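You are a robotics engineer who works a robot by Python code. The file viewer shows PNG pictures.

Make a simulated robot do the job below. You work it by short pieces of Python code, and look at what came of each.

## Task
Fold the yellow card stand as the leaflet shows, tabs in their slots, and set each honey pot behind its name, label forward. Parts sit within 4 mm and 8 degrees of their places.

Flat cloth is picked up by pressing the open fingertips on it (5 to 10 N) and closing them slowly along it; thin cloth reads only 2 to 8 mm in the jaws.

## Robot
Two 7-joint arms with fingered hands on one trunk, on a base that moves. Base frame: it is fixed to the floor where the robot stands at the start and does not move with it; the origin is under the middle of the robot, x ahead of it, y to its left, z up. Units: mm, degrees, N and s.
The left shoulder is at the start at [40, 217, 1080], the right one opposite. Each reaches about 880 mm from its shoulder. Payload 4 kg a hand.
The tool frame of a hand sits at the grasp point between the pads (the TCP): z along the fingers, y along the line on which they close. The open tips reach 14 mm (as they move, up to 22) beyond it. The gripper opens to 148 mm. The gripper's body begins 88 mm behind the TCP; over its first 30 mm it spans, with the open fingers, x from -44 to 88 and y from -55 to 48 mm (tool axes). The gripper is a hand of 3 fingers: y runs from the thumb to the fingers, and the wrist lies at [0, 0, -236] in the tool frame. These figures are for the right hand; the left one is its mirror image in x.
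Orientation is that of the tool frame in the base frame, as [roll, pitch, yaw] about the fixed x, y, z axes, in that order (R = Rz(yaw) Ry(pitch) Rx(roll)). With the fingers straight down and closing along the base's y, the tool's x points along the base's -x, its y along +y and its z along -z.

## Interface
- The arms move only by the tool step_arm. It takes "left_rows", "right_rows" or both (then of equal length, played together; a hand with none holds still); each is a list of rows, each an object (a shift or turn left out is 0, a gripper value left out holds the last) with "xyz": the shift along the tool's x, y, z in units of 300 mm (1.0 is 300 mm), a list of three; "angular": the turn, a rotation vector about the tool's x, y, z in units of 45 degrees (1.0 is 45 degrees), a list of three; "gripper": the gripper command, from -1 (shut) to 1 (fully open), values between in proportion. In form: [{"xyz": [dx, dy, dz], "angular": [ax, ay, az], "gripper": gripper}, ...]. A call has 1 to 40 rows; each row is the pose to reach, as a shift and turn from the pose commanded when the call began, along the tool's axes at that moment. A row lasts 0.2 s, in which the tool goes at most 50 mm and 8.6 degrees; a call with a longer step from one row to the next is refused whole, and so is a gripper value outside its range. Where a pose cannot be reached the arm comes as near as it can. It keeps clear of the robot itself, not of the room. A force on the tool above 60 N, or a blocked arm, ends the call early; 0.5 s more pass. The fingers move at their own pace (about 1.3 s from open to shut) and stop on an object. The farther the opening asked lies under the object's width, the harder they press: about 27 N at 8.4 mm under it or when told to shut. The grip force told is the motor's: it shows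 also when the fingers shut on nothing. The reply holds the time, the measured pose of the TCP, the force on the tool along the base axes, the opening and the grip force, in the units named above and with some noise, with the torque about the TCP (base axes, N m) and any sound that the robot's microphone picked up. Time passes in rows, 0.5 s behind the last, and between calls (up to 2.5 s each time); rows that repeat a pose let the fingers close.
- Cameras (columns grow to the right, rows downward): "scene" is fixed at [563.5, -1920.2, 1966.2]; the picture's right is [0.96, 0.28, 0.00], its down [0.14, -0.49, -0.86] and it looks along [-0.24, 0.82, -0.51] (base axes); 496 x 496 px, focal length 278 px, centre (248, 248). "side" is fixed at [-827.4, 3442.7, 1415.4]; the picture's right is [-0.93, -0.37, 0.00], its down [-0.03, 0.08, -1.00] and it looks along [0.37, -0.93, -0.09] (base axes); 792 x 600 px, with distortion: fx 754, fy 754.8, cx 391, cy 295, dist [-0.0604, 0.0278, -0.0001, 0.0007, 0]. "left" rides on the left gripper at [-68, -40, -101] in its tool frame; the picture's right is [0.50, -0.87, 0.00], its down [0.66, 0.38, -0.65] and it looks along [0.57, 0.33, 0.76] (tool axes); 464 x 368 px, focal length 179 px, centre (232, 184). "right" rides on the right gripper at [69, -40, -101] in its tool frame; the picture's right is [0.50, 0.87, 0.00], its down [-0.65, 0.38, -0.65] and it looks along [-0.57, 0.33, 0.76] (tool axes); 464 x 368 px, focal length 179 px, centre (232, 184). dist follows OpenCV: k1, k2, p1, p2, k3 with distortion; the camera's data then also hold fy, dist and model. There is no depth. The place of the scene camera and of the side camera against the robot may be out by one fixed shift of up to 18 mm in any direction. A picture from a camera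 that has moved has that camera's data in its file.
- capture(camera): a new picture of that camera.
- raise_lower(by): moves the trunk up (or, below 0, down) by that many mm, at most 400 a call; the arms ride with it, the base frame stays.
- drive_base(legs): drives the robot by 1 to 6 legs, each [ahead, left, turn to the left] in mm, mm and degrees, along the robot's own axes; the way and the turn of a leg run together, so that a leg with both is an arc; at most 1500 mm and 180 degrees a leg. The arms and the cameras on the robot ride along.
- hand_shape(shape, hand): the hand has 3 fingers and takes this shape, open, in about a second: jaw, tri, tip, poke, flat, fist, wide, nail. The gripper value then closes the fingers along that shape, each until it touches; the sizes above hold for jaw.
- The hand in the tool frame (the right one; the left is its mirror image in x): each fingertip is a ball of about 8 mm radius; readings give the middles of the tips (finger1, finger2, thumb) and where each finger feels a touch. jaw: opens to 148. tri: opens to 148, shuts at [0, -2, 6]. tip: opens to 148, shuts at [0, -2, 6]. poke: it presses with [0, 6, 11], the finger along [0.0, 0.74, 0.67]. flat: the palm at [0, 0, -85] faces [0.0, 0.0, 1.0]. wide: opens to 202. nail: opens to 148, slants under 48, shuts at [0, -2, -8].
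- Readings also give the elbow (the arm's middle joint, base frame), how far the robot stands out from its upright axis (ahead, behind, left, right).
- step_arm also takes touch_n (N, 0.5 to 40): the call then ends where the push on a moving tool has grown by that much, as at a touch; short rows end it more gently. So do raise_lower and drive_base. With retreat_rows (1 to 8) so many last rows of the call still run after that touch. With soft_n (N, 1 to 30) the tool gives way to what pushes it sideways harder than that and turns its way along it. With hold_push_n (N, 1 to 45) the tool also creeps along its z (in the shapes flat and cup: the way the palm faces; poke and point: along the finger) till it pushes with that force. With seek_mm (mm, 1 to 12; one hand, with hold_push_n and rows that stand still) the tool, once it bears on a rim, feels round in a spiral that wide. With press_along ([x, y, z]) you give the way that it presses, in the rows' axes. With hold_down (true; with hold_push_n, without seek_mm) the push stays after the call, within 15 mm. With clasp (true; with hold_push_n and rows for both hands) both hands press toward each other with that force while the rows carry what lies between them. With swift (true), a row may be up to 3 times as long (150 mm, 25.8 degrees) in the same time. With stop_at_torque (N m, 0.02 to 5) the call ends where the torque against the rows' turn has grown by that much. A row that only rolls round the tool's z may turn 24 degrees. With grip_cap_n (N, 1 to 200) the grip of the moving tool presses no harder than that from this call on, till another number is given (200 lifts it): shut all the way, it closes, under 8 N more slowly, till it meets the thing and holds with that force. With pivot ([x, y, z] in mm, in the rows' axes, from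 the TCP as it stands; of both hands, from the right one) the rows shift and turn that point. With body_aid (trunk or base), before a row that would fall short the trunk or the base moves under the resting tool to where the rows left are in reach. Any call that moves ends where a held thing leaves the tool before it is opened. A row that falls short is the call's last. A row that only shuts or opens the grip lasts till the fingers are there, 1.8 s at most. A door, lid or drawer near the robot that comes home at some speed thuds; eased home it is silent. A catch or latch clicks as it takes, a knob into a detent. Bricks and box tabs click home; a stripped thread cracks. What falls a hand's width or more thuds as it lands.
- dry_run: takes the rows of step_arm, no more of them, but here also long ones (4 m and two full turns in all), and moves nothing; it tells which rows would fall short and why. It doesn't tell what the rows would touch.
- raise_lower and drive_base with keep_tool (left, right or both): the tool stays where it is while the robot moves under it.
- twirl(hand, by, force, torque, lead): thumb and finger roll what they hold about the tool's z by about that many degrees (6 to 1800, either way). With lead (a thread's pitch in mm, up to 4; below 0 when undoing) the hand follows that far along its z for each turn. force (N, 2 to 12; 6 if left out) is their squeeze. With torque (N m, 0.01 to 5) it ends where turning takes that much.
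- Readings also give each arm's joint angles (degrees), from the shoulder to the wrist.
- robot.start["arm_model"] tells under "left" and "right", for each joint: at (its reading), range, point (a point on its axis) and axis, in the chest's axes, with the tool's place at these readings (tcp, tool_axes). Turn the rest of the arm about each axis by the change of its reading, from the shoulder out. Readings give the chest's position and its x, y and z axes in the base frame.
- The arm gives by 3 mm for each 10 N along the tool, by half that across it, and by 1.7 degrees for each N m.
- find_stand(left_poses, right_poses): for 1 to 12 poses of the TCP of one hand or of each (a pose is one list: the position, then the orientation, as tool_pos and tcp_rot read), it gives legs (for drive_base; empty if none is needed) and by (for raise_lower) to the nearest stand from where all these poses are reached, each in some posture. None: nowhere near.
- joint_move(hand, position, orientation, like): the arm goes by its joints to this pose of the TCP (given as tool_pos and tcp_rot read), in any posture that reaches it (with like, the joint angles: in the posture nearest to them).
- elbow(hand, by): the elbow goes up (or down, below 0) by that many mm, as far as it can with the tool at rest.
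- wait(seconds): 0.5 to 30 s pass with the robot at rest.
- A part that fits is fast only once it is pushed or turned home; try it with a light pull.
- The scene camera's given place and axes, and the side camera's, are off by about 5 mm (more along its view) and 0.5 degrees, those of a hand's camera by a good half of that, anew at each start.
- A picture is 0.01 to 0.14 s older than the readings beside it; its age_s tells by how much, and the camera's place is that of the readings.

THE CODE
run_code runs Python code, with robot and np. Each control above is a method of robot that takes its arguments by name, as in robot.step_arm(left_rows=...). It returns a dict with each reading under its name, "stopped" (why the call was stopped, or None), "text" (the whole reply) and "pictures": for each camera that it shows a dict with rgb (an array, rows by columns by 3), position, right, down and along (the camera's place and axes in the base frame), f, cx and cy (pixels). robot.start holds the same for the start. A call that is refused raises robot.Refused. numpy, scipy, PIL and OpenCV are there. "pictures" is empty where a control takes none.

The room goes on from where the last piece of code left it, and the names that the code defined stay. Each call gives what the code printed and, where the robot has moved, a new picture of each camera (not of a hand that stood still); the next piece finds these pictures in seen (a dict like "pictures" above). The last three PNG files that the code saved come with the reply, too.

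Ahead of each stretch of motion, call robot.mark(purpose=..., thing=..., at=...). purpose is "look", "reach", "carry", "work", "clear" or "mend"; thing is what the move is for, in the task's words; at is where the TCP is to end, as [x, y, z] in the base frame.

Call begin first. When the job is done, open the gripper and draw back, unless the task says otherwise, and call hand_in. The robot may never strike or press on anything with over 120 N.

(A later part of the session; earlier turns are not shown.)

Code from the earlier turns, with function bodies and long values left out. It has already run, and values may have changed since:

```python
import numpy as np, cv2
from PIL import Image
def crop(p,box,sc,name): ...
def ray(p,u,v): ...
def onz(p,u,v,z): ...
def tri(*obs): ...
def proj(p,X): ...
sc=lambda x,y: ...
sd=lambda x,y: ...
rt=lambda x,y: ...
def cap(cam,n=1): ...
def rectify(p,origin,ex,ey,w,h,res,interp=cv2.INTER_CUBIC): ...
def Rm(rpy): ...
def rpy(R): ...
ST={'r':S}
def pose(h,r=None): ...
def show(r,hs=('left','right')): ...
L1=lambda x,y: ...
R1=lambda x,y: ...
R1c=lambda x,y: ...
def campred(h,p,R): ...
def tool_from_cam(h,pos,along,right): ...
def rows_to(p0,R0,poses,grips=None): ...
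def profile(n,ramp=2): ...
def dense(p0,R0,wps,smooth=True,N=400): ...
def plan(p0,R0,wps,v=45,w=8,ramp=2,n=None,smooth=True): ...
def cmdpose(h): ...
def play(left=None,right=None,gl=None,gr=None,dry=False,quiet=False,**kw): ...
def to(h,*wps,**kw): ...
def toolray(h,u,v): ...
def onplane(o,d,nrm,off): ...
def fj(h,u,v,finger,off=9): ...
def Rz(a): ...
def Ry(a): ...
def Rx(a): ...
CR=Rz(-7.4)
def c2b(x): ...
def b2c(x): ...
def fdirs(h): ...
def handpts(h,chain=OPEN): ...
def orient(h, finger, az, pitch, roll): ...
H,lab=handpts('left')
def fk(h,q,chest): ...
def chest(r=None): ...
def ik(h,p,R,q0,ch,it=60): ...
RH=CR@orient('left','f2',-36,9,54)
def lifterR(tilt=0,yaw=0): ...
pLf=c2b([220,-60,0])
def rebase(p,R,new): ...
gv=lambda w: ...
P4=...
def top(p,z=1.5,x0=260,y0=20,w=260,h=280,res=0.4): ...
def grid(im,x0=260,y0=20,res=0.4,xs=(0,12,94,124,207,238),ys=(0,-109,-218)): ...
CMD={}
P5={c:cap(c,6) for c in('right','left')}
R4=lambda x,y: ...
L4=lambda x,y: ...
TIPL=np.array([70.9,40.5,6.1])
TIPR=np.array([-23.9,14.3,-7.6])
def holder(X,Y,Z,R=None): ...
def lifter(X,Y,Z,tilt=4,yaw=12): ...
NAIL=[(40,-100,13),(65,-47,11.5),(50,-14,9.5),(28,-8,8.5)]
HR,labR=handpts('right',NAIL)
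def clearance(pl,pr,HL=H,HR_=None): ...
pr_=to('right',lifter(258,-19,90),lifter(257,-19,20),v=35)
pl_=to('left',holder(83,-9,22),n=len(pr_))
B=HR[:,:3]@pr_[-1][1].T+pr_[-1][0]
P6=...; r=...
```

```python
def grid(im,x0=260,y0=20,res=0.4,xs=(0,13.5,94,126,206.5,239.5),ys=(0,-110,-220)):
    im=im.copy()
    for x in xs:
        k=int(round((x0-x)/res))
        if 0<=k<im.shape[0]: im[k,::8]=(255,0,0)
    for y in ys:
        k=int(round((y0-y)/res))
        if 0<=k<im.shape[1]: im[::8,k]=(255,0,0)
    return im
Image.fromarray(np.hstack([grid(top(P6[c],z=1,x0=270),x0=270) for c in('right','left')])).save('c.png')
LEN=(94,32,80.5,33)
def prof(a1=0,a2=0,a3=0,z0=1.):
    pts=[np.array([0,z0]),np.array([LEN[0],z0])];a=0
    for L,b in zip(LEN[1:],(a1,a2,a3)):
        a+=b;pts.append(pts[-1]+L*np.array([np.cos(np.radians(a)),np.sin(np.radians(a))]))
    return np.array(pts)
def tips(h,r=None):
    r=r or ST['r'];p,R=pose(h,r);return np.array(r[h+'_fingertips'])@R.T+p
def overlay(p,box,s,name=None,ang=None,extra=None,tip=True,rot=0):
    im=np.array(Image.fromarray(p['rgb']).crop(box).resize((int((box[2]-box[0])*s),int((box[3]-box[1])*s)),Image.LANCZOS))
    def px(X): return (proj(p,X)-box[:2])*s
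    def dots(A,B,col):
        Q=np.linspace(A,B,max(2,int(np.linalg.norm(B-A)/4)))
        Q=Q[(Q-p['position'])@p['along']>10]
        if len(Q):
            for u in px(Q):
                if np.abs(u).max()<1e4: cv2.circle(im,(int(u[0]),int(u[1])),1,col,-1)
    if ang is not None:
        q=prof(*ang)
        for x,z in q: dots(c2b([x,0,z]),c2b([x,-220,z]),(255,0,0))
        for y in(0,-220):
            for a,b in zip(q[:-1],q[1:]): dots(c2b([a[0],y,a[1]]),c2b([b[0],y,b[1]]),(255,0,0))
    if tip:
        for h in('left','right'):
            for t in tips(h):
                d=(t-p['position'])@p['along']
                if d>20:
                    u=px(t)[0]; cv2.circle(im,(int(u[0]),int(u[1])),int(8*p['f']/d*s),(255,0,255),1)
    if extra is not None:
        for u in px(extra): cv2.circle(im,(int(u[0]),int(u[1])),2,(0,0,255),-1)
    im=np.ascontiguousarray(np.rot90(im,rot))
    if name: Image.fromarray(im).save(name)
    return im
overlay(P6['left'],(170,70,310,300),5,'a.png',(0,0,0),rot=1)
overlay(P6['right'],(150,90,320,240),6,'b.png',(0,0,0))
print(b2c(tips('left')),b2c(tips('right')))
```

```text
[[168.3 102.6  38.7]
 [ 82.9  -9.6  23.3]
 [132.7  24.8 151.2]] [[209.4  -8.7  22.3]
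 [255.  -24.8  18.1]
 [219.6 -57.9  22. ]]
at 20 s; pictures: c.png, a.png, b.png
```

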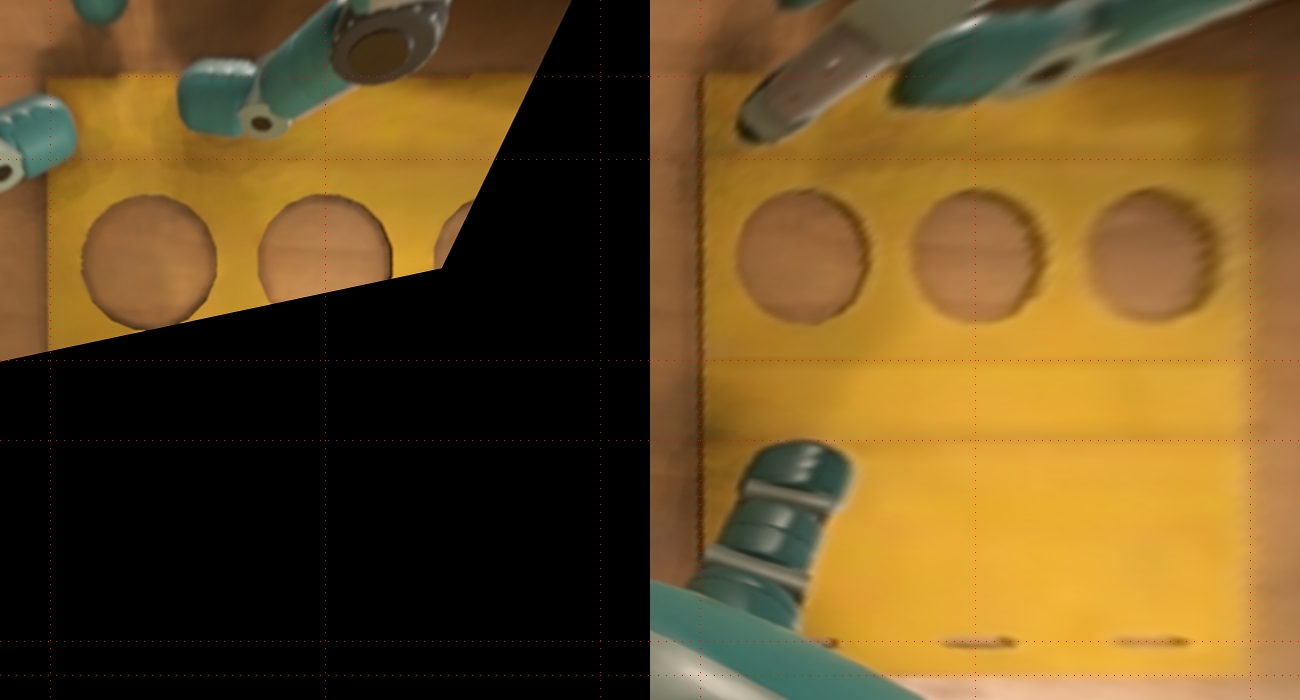

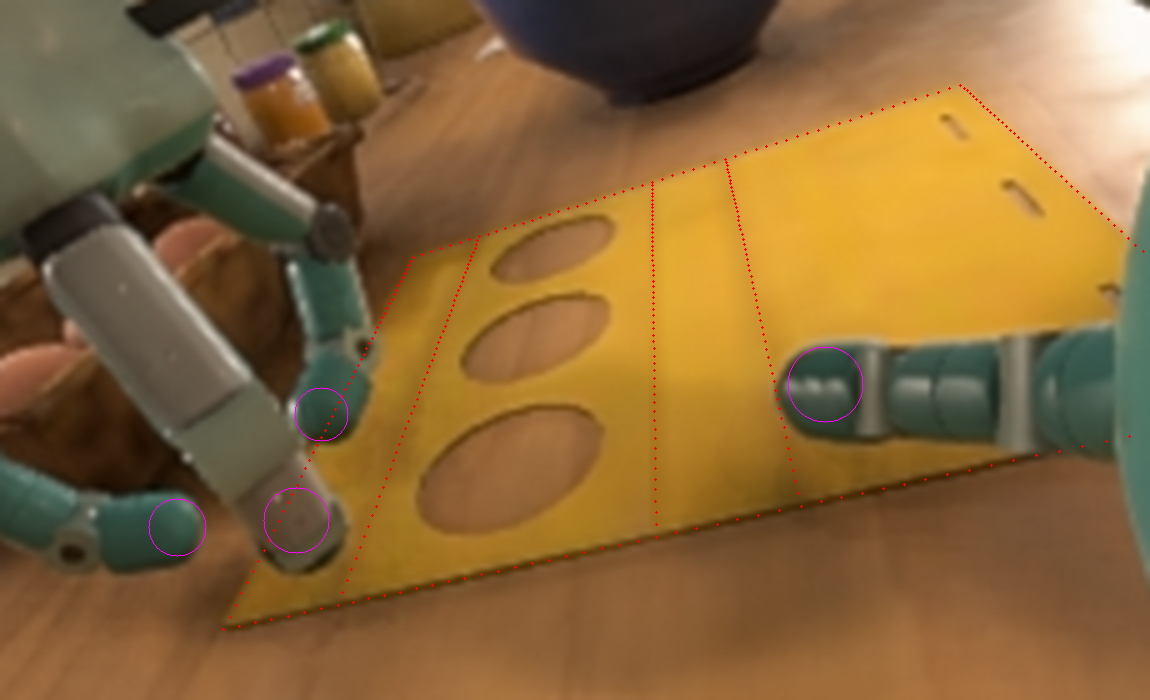

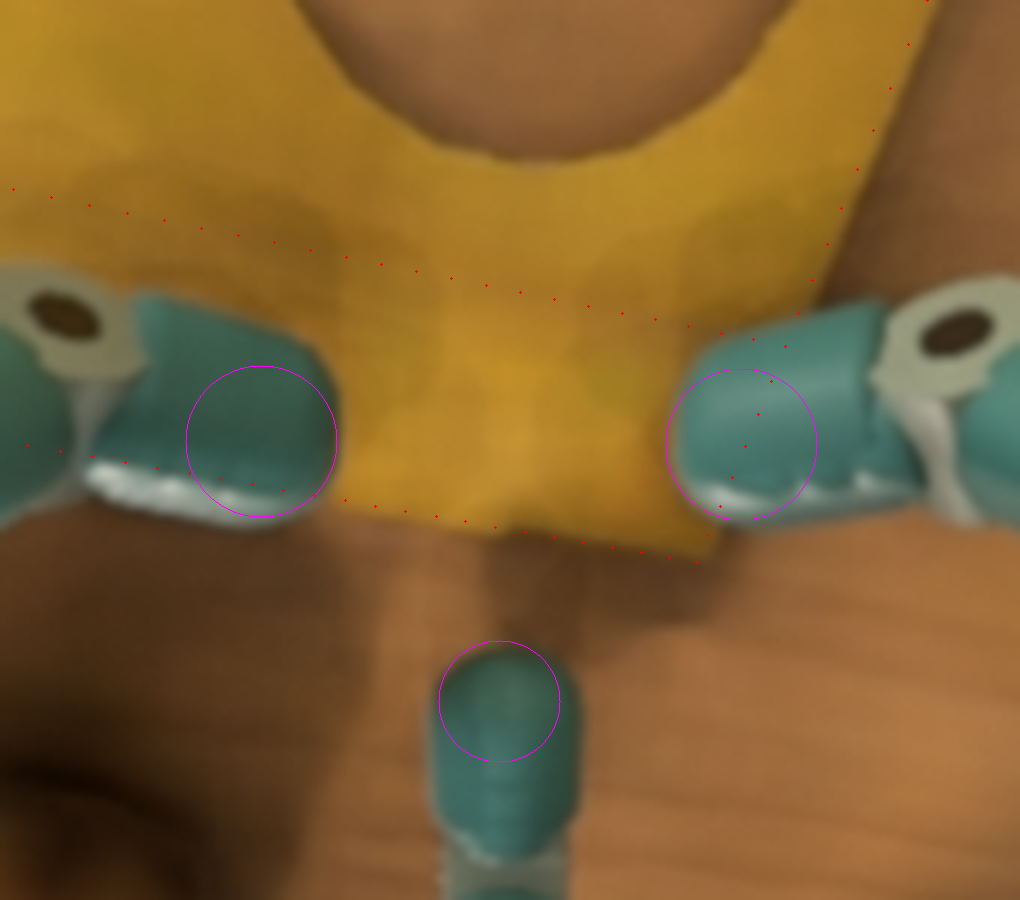

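```python
CMD['right']=None
def downtool(h): return (pose(h)[1].T@np.array([0,0,-1.])).tolist()
p,R=cmdpose('left')
robot.mark(purpose='work',thing='yellow card stand',at=(p-[0,0,12]).round().tolist())
r=play(left=[(p-[0,0,4],R)]+[(p-[0,0,6],R)]*6,hold_push_n=10,press_along=downtool('left'),hold_down=True)
print(b2c(tips('left')))
```

```text
t 21.7 stopped None base [246.0, -187.7, 17.7] chest [249.2, -188.1, 1079.1]
left [786.6, 11.7, 952.6] [-98.6, 5.2, -134.7] F [-0.7, 2.9, 8.8] M [-0.39, 0.41, -0.15] w 147.6 g 0.0 jaw
   q [57.4, 42.4, -59.9, 107.9, -104.1, 25.7, -25.0] elbow [386.8, 319.9, 937.6] tips [[-71.0, 40.5, 6.0], [69.7, 35.8, 6.4], [-0.1, -81.9, 5.7]]
  * left_mean force [-0.82, 1.73, 6.13]
  * left_still pressing with 10
  * left_touch [None, [72.8, 42.2, 14.1], None]
  * right_mean force [-0.14, -0.01, 0.06]
  * left joints allow a turn about the tool's z of [230.0, -260.0]
TEXT ['left_mean force: [-0.82, 1.73, 6.13]', 'left_still pressing with: 10', 'left_touch: [-, [72.8, 42.2, 14.1], -]', 'right_mean force: [-0.14, -0.01, 0.06]', "left joints allow a turn about the tool's z of: [230.0, -260.0]"]
[[166.8 102.4  17.3]
 [ 82.5 -10.    9.1]
 [131.7  26.6 131.4]]
at 22 s; pictures: scene, left, side
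```

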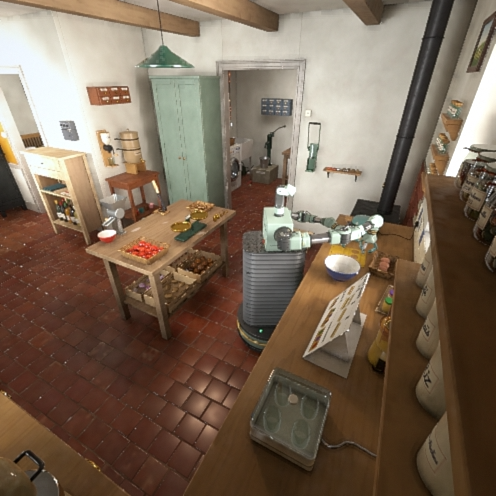

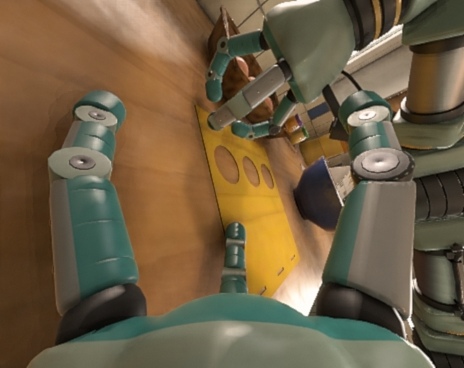

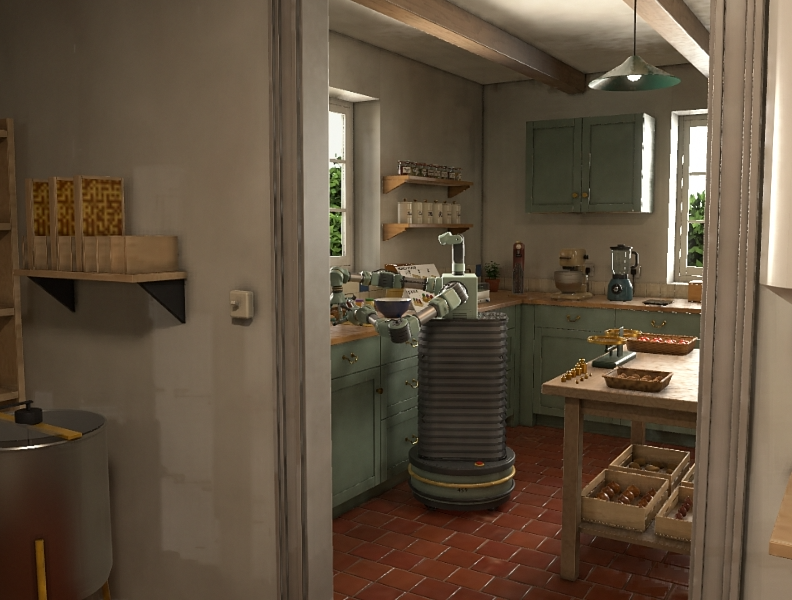

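```python
p,R=cmdpose('right')
robot.mark(purpose='reach',thing='yellow card stand',at=(p-[0,0,10]).round().tolist())
r=play(right=[(p-[0,0,4],R)]+[(p-[0,0,6],R)]*4,hold_push_n=3,press_along=downtool('right')); show(r,['left'])
print(b2c(tips('right')),b2c(tips('left')))
P7={c:cap(c,4) for c in('right','left')}
overlay(P7['left'],(170,50,290,190),8,'a.png',(0,0,0),rot=1);
```

```text
t 23.3 stopped None base [246.0, -187.7, 17.7] chest [249.6, -189.1, 1079.1]
right [880.6, -76.3, 901.4] [-178.0, -3.5, 154.5] F [-1.0, 0.6, -0.5] M [0.0, 0.02, -0.01] w 41.1 g 0.0 nail
   q [94.5, 5.0, -86.4, 38.7, -129.6, 122.1, 125.3] elbow [698.2, -275.0, 1115.0] tips [[24.6, 15.4, -8.9], [-23.9, 14.3, -7.6], [-0.4, -28.2, -8.6]]
  * left_mean force [0.41, 1.23, 12.67]
  * left_still pressing with 10
  * left_touch [None, [73.8, 47.3, 11.9], None]
  * right_mean force [0.01, -0.22, 0.17]
  * right joints allow a turn about the tool's z of [50.0, -300.0]
TEXT ['left_mean force: [0.41, 1.23, 12.67]', 'left_still pressing with: 10', 'left_touch: [-, [73.8, 47.3, 11.9], -]', 'right_mean force: [0.01, -0.22, 0.17]', "right joints allow a turn about the tool's z of: [50.0, -300.0]"]
t 23.3 stopped None base [246.0, -187.7, 17.7] chest [249.6, -189.1, 1079.1]
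left [789.5, 10.7, 956.5] [-98.2, 4.7, -134.3] F [1.3, -0.8, 12.9] M [-0.72, 0.45, 0.11] w 147.5 g 0.1 jaw
   q [57.5, 42.2, -59.5, 107.8, -104.4, 25.6, -24.1] elbow [387.2, 320.6, 938.1] tips [[-71.0, 40.5, 6.0], [70.1, 39.7, 5.7], [-0.1, -81.9, 5.7]]
  * left_mean force [0.41, 1.23, 12.67]
  * left_still pressing with 10
  * left_touch [None, [73.8, 47.3, 11.9], None]
  * right_mean force [0.01, -0.22, 0.17]
  * right joints allow a turn about the tool's z of [50.0, -300.0]
[[208.4  -9.6  10.2]
 [254.  -25.7   6. ]
 [218.6 -58.8   9.9]] [[169.5 101.7  20.5]
 [ 84.8 -10.7   9.8]
 [134.8  27.  135.5]]
at 23 s; pictures: scene, right, left, side, a.png
```

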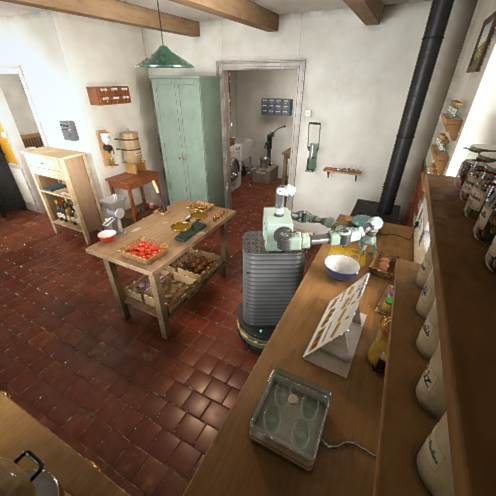

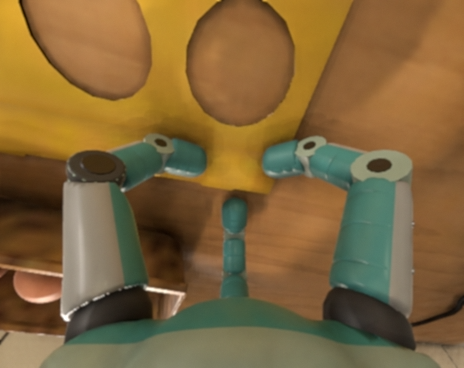

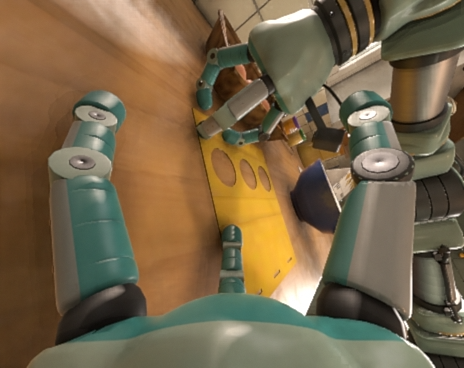

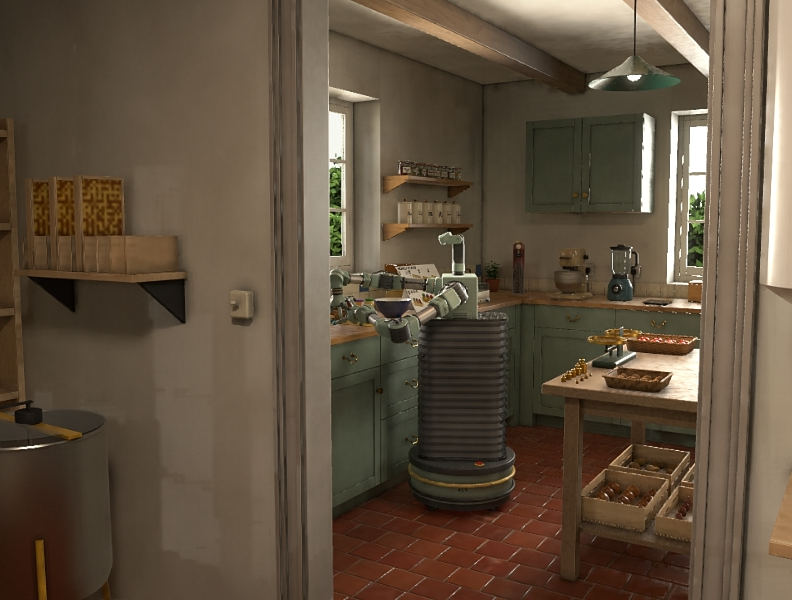

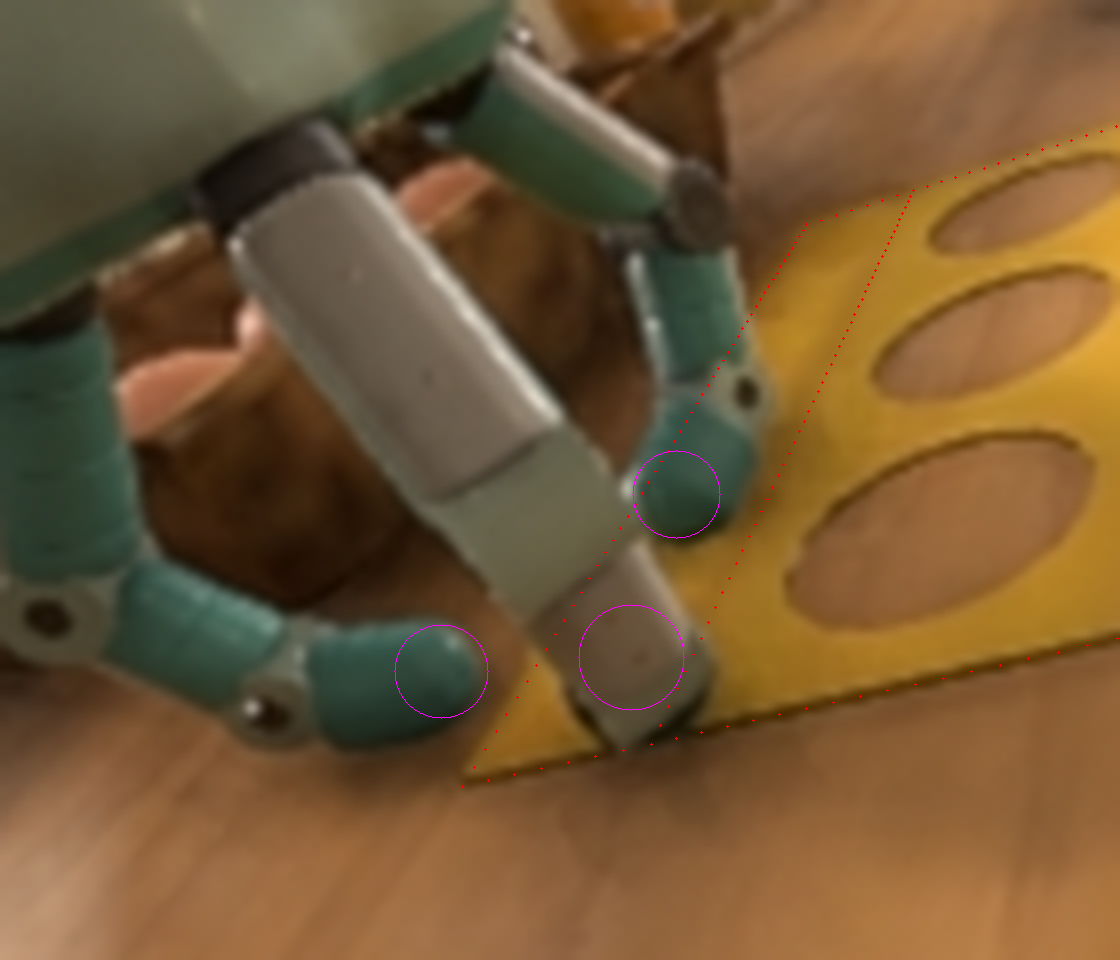

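```python
p,R=cmdpose('right')
r=play(right=[(p-[0,0,1],R)]*6,hold_push_n=3,press_along=downtool('right')); show(r,['left'])
print(b2c(tips('right')),b2c(tips('left')))
def touches(h,r=None):
    r=r or ST['r'];p,R=pose(h,r)
    return [None if t is None else b2c(p+R@np.array(t)) for t in r.get(h+'_touch',[None]*3)]
print(touches('right'),touches('left'))
P7={c:cap(c,4) for c in('right','left')}
overlay(P7['left'],(170,50,290,190),8,'a.png',(0,0,0),rot=1);
```

```text
t 25.1 stopped None base [246.0, -187.7, 17.7] chest [249.6, -189.3, 1079.1]
right [880.7, -76.4, 901.1] [-178.1, -3.4, 154.5] F [-0.3, -0.2, 4.6] M [0.03, -0.1, -0.01] w 41.7 g 0.1 nail
   q [94.4, 5.2, -86.2, 39.2, -129.6, 121.9, 125.7] elbow [697.8, -273.3, 1112.4] tips [[25.6, 15.6, -8.3], [-24.9, 13.8, -8.4], [-0.6, -29.1, -7.5]]
  * left_mean force [2.63, -0.92, 11.47]
  * left_still pressing with 10
  * left_touch [None, [75.5, 50.3, 12.2], None]
  * right_mean force [-0.05, 0.17, 3.67]
  * right_touch [[19.6, 16.9, -0.2], [-22.6, 13.2, 0.4], None]
  * right joints allow a turn about the tool's z of [50.0, -300.0]
TEXT ['left_mean force: [2.63, -0.92, 11.47]', 'left_still pressing with: 10', 'left_touch: [-, [75.5, 50.3, 12.2], -]', 'right_mean force: [-0.05, 0.17, 3.67]', 'right_touch: [[19.6, 16.9, -0.2], [-22.6, 13.2, 0.4], -]', "right joints allow a turn about the tool's z of: [50.0, -300.0]"]
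t 25.1 stopped None base [246.0, -187.7, 17.7] chest [249.6, -189.3, 1079.1]
left [790.3, 9.8, 959.0] [-98.3, 4.9, -134.1] F [2.5, 0.5, 10.3] M [-0.59, 0.31, 0.19] w 147.8 g 0.2 jaw
   q [57.7, 42.1, -59.3, 108.2, -106.6, 26.0, -21.9] elbow [387.8, 322.2, 939.4] tips [[-71.0, 40.5, 6.0], [70.8, 43.8, 5.1], [-0.5, -82.9, 6.2]]
  * left_mean force [2.63, -0.92, 11.47]
  * left_still pressing with 10
  * left_touch [None, [75.5, 50.3, 12.2], None]
  * right_mean force [-0.05, 0.17, 3.67]
  * right_touch [[19.6, 16.9, -0.2], [-22.6, 13.2, 0.4], None]
  * right joints allow a turn about the tool's z of [50.0, -300.0]
[[207.6  -9.2   9.4]
 [254.9 -26.6   6.5]
 [218.6 -59.8   8.5]] [[170.2 101.2  23.3]
 [ 84.8 -11.    8. ]
 [136.4  25.8 138.9]]
[array([213.1,  -9.9,   0.9]), array([252. , -26.6,  -2.1]), None] [None, array([ 87.3, -17.9,   0.2]), None]
at 25 s; pictures: scene, side, a.png
```

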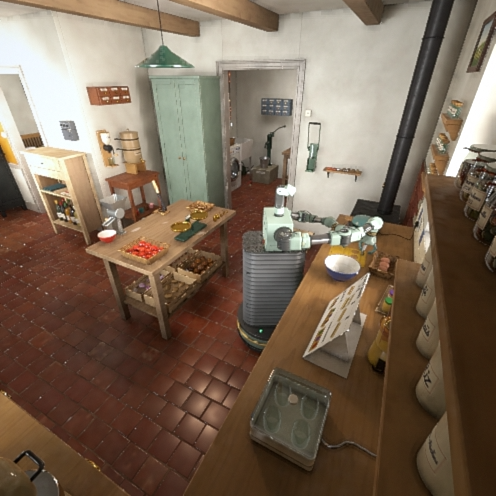

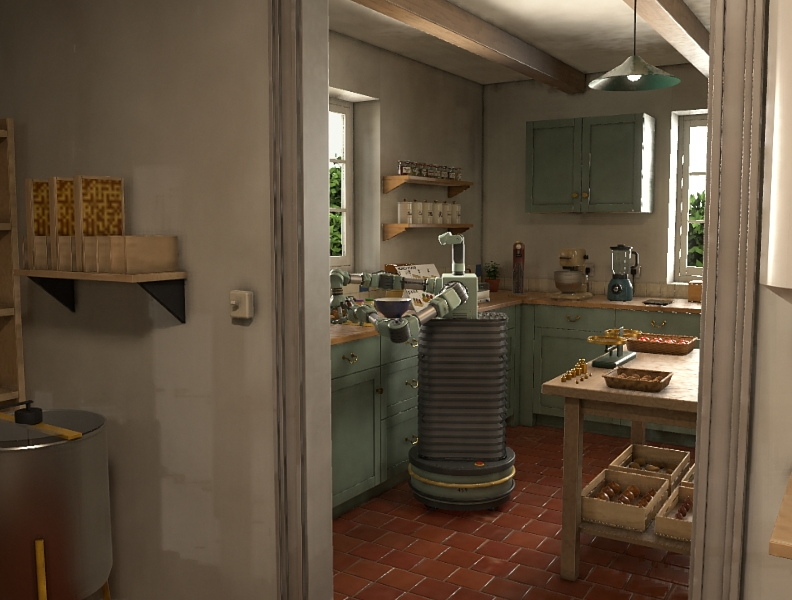

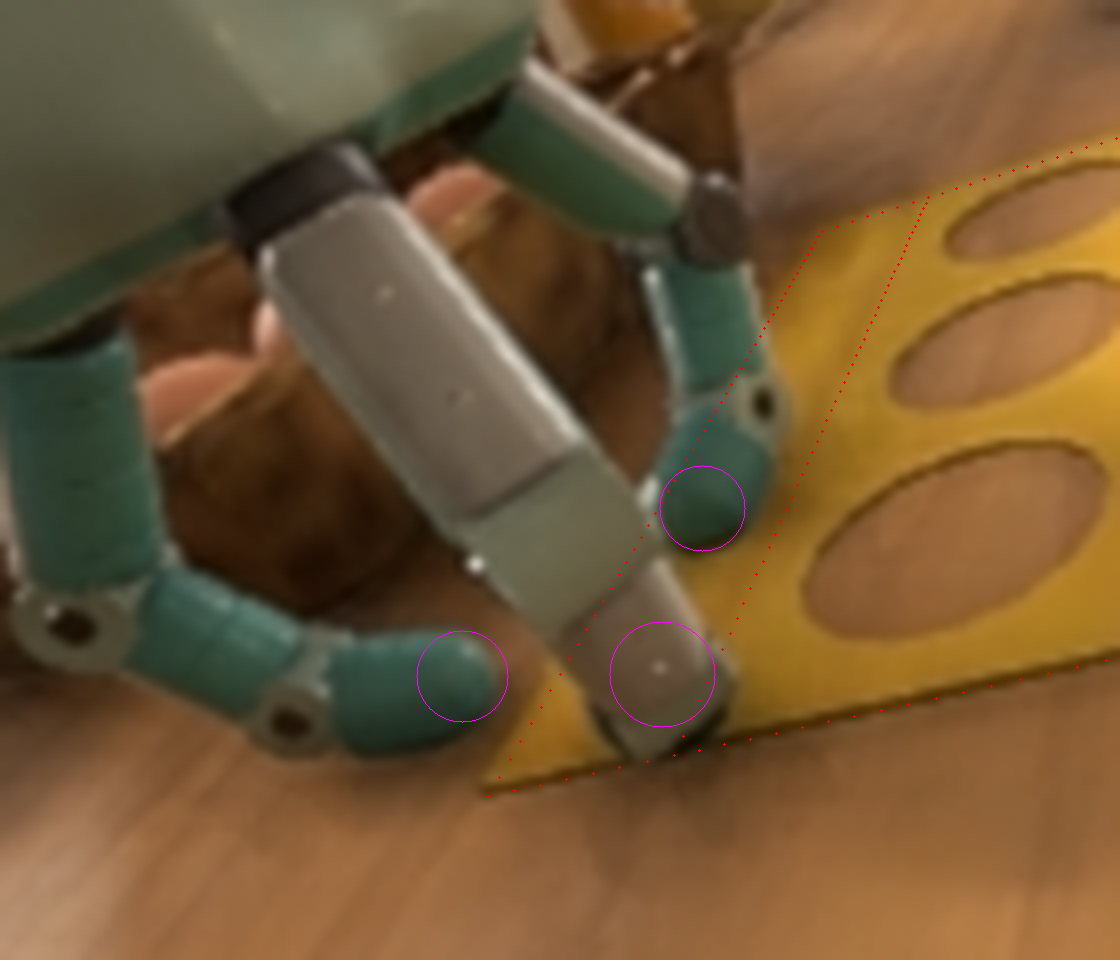

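```python
p,R=cmdpose('right'); ex=CR[:,0]; ey=CR[:,1]
robot.mark(purpose='work',thing='yellow card stand',at=(p-ex*11).round().tolist())
r=play(right=[(p-ex*d,R) for d in(2,4,6,8,9.5,11,11)],hold_push_n=2.5,press_along=downtool('right')); show(r,['left'])
print(b2c(tips('right')),b2c(tips('left')))
print(touches('right'),touches('left'))
P8={c:cap(c,4) for c in('right','left')}
overlay(P8['left'],(170,50,290,190),8,'a.png',(0,0,0),rot=1);
overlay(P8['right'],(150,110,320,240),6,'b.png',(0,0,0));
```

```text
t 26.9 stopped None base [246.0, -187.7, 17.7] chest [250.1, -189.0, 1079.1]
right [870.6, -75.4, 901.4] [-178.1, -3.4, 154.5] F [0.7, -0.5, 1.6] M [-0.01, -0.07, 0.0] w 41.7 g 0.0 nail
   q [94.3, 7.1, -85.6, 45.0, -129.7, 122.3, 129.4] elbow [703.6, -287.5, 1109.7] tips [[25.0, 14.1, -7.7], [-25.1, 15.4, -7.8], [-0.6, -29.1, -7.5]]
  * left_still pressing with 10
  * left_touch [None, [74.3, 49.5, 11.6], None]
  * right_touch [None, [-22.0, 13.0, 0.0], None]
  * right joints allow a turn about the tool's z of [50.0, -300.0]
TEXT ['left_still pressing with: 10', 'left_touch: [-, [74.3, 49.5, 11.6], -]', 'right_touch: [-, [-22.0, 13.0, 0.0], -]', "right joints allow a turn about the tool's z of: [50.0, -300.0]"]
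t 26.9 stopped None base [246.0, -187.7, 17.7] chest [250.1, -189.0, 1079.1]
left [789.5, 11.5, 958.2] [-98.4, 5.1, -134.0] F [2.5, 0.9, 9.4] M [-0.56, 0.28, 0.16] w 147.8 g 0.0 jaw
   q [57.7, 42.2, -59.3, 108.2, -106.7, 26.1, -22.0] elbow [387.9, 320.6, 940.3] tips [[-71.0, 40.5, 6.0], [70.6, 42.2, 5.8], [-0.5, -82.9, 6.2]]
  * left_still pressing with 10
  * left_touch [None, [74.3, 49.5, 11.6], None]
  * right_touch [None, [-22.0, 13.0, 0.0], None]
  * right joints allow a turn about the tool's z of [50.0, -300.0]
[[197.5 -11.1   9.1]
 [245.4 -25.4   6.2]
 [208.4 -60.2   8.8]] [[169.1 103.   22.7]
 [ 84.7  -9.8   8.5]
 [135.4  27.1 138. ]]
[None, array([241.2, -26.9,  -1.3]), None] [None, array([ 86.7, -15. ,   0.1]), None]
at 27 s; pictures: scene, right, side, a.png, b.png
```

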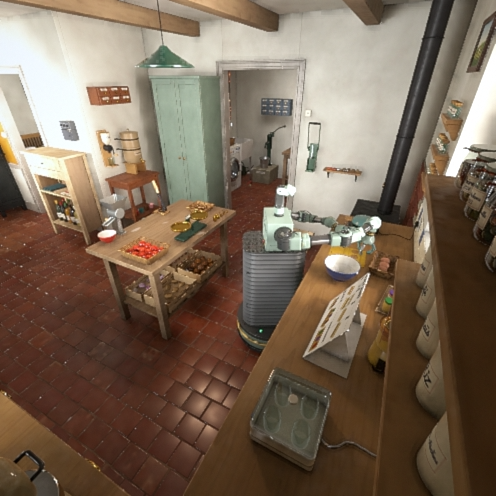

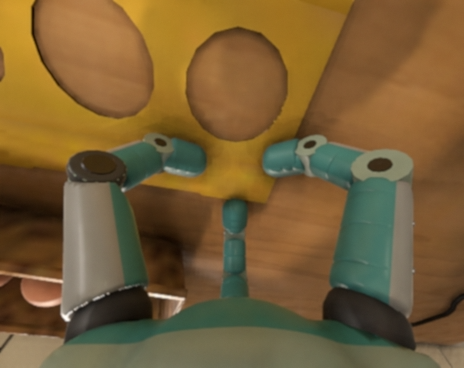

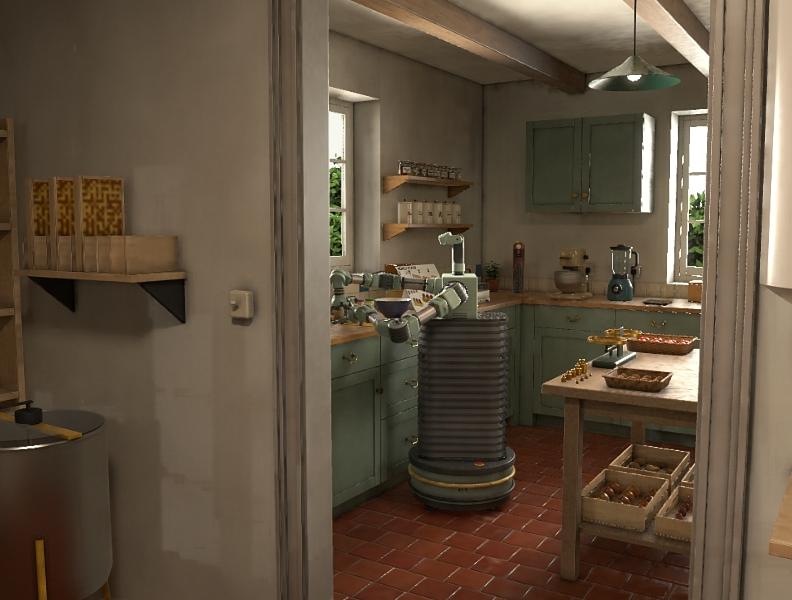

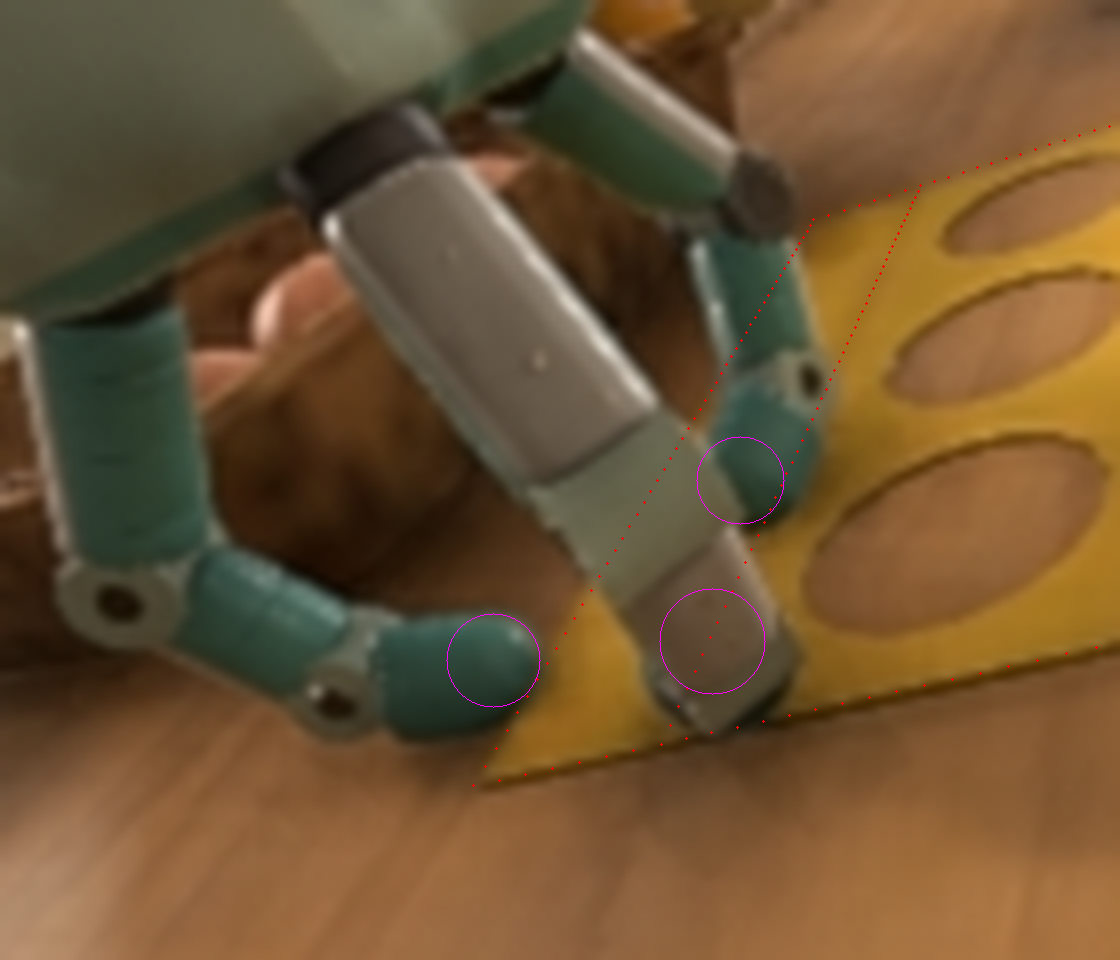

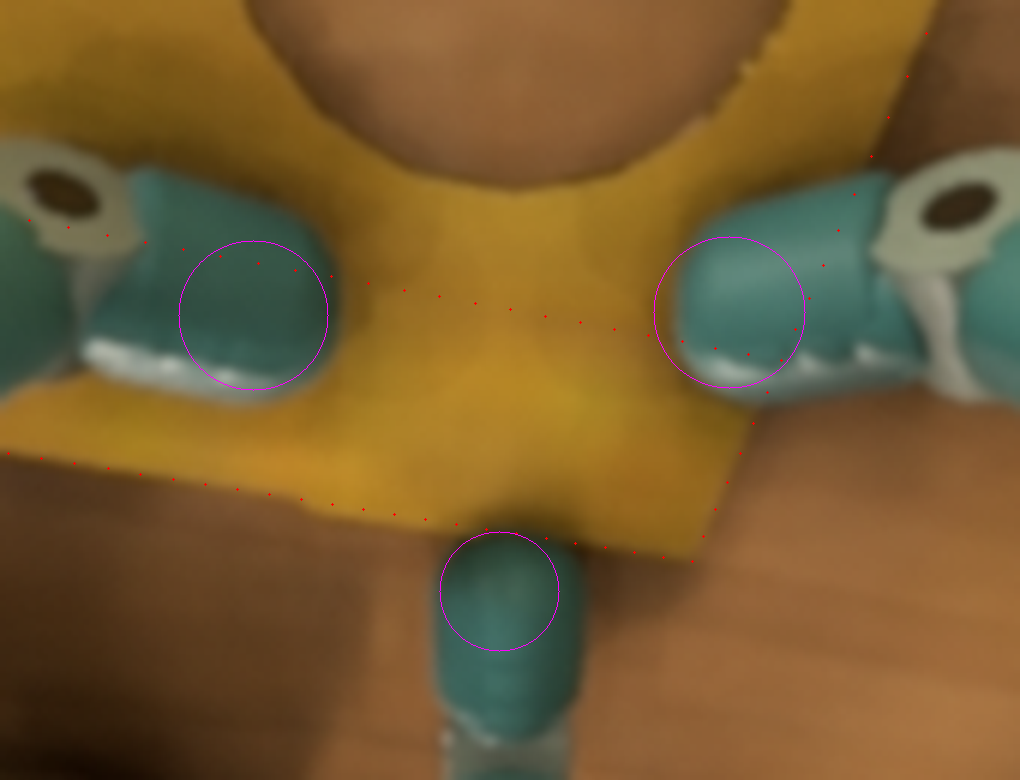

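```python
p,R=cmdpose('right')
r=play(right=[(p-ex*d,R) for d in(1,2,3,4,4,4)],hold_push_n=3,press_along=downtool('right')); show(r,['left'])
print(b2c(tips('right')),b2c(tips('left')))
print(touches('right'),touches('left'))
P9={c:cap(c,4) for c in('right','left')}
overlay(P9['left'],(170,50,290,190),8,'a.png',(0,0,0),rot=1);
overlay(P9['right'],(150,110,320,240),6,'b.png',(0,0,0));
```

```text
t 28.7 stopped None base [246.0, -187.7, 17.7] chest [250.2, -187.5, 1079.9]
right [867.3, -74.1, 901.6] [-178.1, -3.4, 154.3] F [3.0, 0.0, 1.8] M [0.0, -0.05, -0.02] w 42.2 g 0.0 nail
   q [94.1, 7.7, -85.4, 46.9, -129.9, 122.3, 130.8] elbow [705.7, -291.0, 1108.1] tips [[25.0, 14.1, -7.7], [-26.5, 15.8, -7.2], [-0.6, -29.1, -7.5]]
  * left_mean force [1.52, -0.01, 9.27]
  * left_still pressing with 10
  * left_touch [None, [75.8, 49.3, 10.7], None]
  * right_mean force [3.32, -0.26, 2.37]
  * right_touch [None, [-20.9, 16.0, 0.4], None]
  * right joints allow a turn about the tool's z of [50.0, -300.0]
TEXT ['left_mean force: [1.52, -0.01, 9.27]', 'left_still pressing with: 10', 'left_touch: [-, [75.8, 49.3, 10.7], -]', 'right_mean force: [3.32, -0.26, 2.37]', 'right_touch: [-, [-20.9, 16.0, 0.4], -]', "right joints allow a turn about the tool's z of: [50.0, -300.0]"]
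t 28.7 stopped None base [246.0, -187.7, 17.7] chest [250.2, -187.5, 1079.9]
left [789.0, 11.2, 957.8] [-98.5, 5.0, -134.3] F [0.9, -0.1, 9.9] M [-0.48, 0.41, 0.05] w 146.8 g 0.2 jaw
   q [57.8, 42.3, -59.5, 108.3, -106.3, 26.3, -22.4] elbow [387.9, 320.6, 940.3] tips [[-71.0, 40.5, 6.0], [72.5, 41.9, 3.6], [-0.5, -82.9, 6.2]]
  * left_mean force [1.52, -0.01, 9.27]
  * left_still pressing with 10
  * left_touch [None, [75.8, 49.3, 10.7], None]
  * right_mean force [3.32, -0.26, 2.37]
  * right_touch [None, [-20.9, 16.0, 0.4], None]
  * right joints allow a turn about the tool's z of [50.0, -300.0]
[[194.1 -10.2   9.3]
 [243.4 -24.7   5.7]
 [204.9 -59.3   9. ]] [[168.8 102.4  22.2]
 [ 81.  -10.3   8.7]
 [135.   26.7 137.6]]
[None, array([237.7, -22.9,  -1.6]), None] [None, array([ 84.2, -15.9,   0. ]), None]
at 29 s; pictures: scene, right, side, a.png, b.png
```

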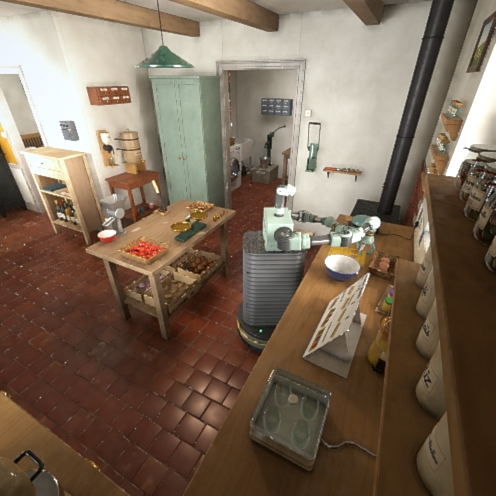

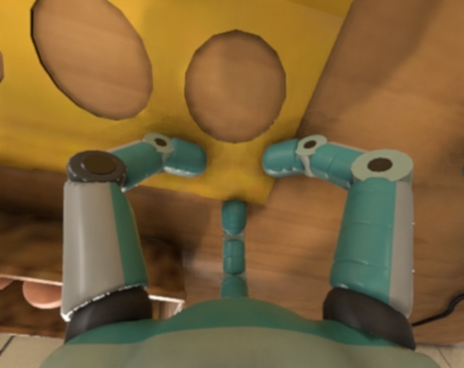

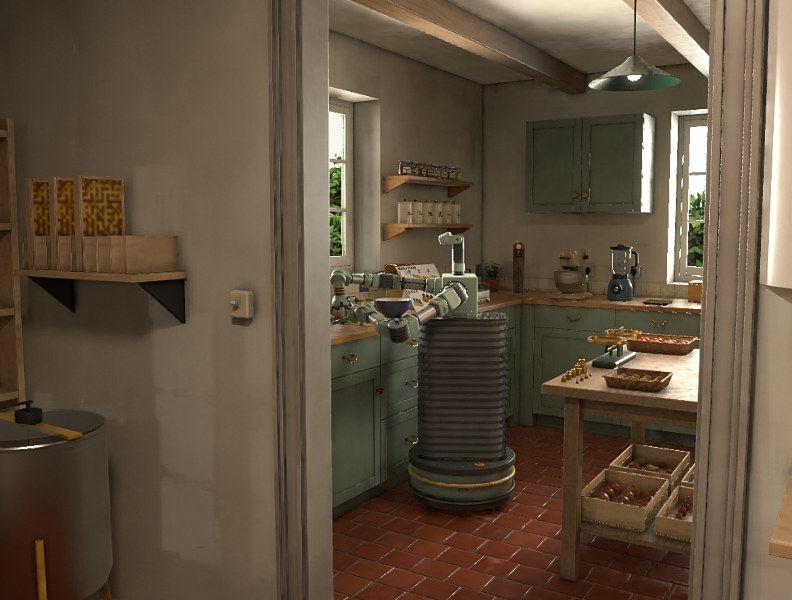

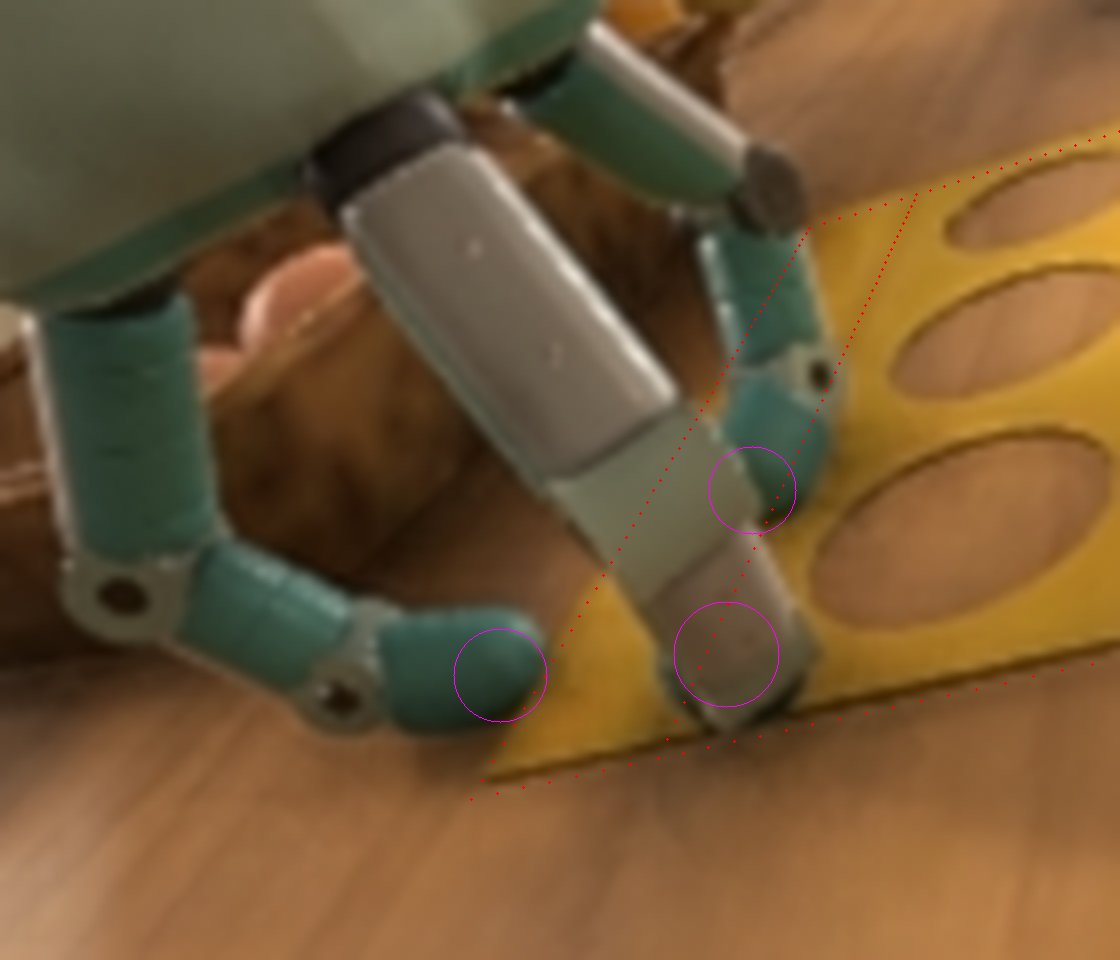

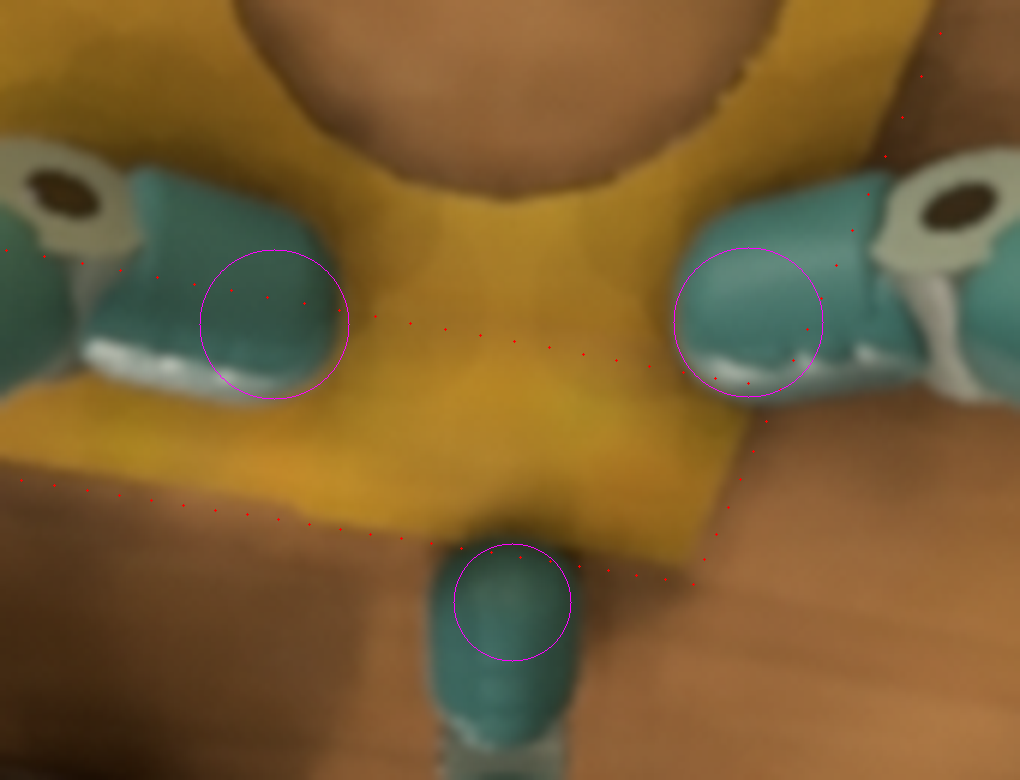

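```python
p,R=cmdpose('right'); ez=np.array([0,0,1.])
robot.mark(purpose='work',thing='yellow card stand',at=(p-ex*2+ez*10).round().tolist())
r=play(right=[(p-ex*a+ez*b,R) for a,b in[(0.2,1),(0.4,2),(0.7,3.5),(1,5),(1.5,7),(2,9.5)]]); show(r,['left'])
print(b2c(tips('right')),b2c(tips('left')))
print(touches('right'),touches('left'))
P10={c:cap(c,4) for c in('right','left')}
overlay(P10['left'],(170,50,290,290),5,'a.png',(0,0,0),rot=1);
overlay(P10['right'],(150,110,320,240),6,'b.png',(0,0,0));
```

```text
t 30.5 stopped None base [246.0, -187.7, 17.7] chest [250.2, -187.4, 1079.9]
right [864.8, -74.9, 909.0] [-177.9, -3.4, 154.2] F [6.5, -0.5, -0.5] M [-0.05, -0.03, -0.07] w 41.9 g 0.0 nail
   q [94.9, 7.8, -85.6, 47.3, -129.7, 123.2, 130.8] elbow [702.0, -293.4, 1114.8] tips [[25.0, 14.1, -7.7], [-25.9, 15.1, -7.4], [-0.6, -29.1, -7.5]]
  * left_still pressing with 10
  * left_touch [None, [76.2, 48.5, 11.2], None]
  * right_touch [None, [-19.2, 17.8, 0.5], None]
  * right joints allow a turn about the tool's z of [50.0, -300.0]
TEXT ['left_still pressing with: 10', 'left_touch: [-, [76.2, 48.5, 11.2], -]', 'right_touch: [-, [-19.2, 17.8, 0.5], -]', "right joints allow a turn about the tool's z of: [50.0, -300.0]"]
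t 30.5 stopped None base [246.0, -187.7, 17.7] chest [250.2, -187.4, 1079.9]
left [787.3, 11.0, 958.2] [-98.9, 4.8, -134.7] F [-2.2, 1.1, 10.0] M [-0.48, 0.63, -0.18] w 147.3 g 0.0 jaw
   q [58.0, 42.4, -59.6, 108.2, -105.0, 26.5, -23.4] elbow [387.3, 320.3, 939.6] tips [[-71.0, 40.5, 6.0], [73.0, 40.9, 5.5], [-0.5, -82.9, 6.2]]
  * left_still pressing with 10
  * left_touch [None, [76.2, 48.5, 11.2], None]
  * right_touch [None, [-19.2, 17.8, 0.5], None]
  * right joints allow a turn about the tool's z of [50.0, -300.0]
[[191.8 -11.3  16.6]
 [240.3 -26.4  13.3]
 [202.5 -60.3  16.5]] [[167.3 101.8  22.3]
 [ 79.9 -12.   10. ]
 [133.9  26.1 137.9]]
[None, array([234.3, -21.8,   5.7]), None] [None, array([ 81.9, -16.7,   1.3]), None]
at 30 s; pictures: scene, right, side, a.png, b.png
```

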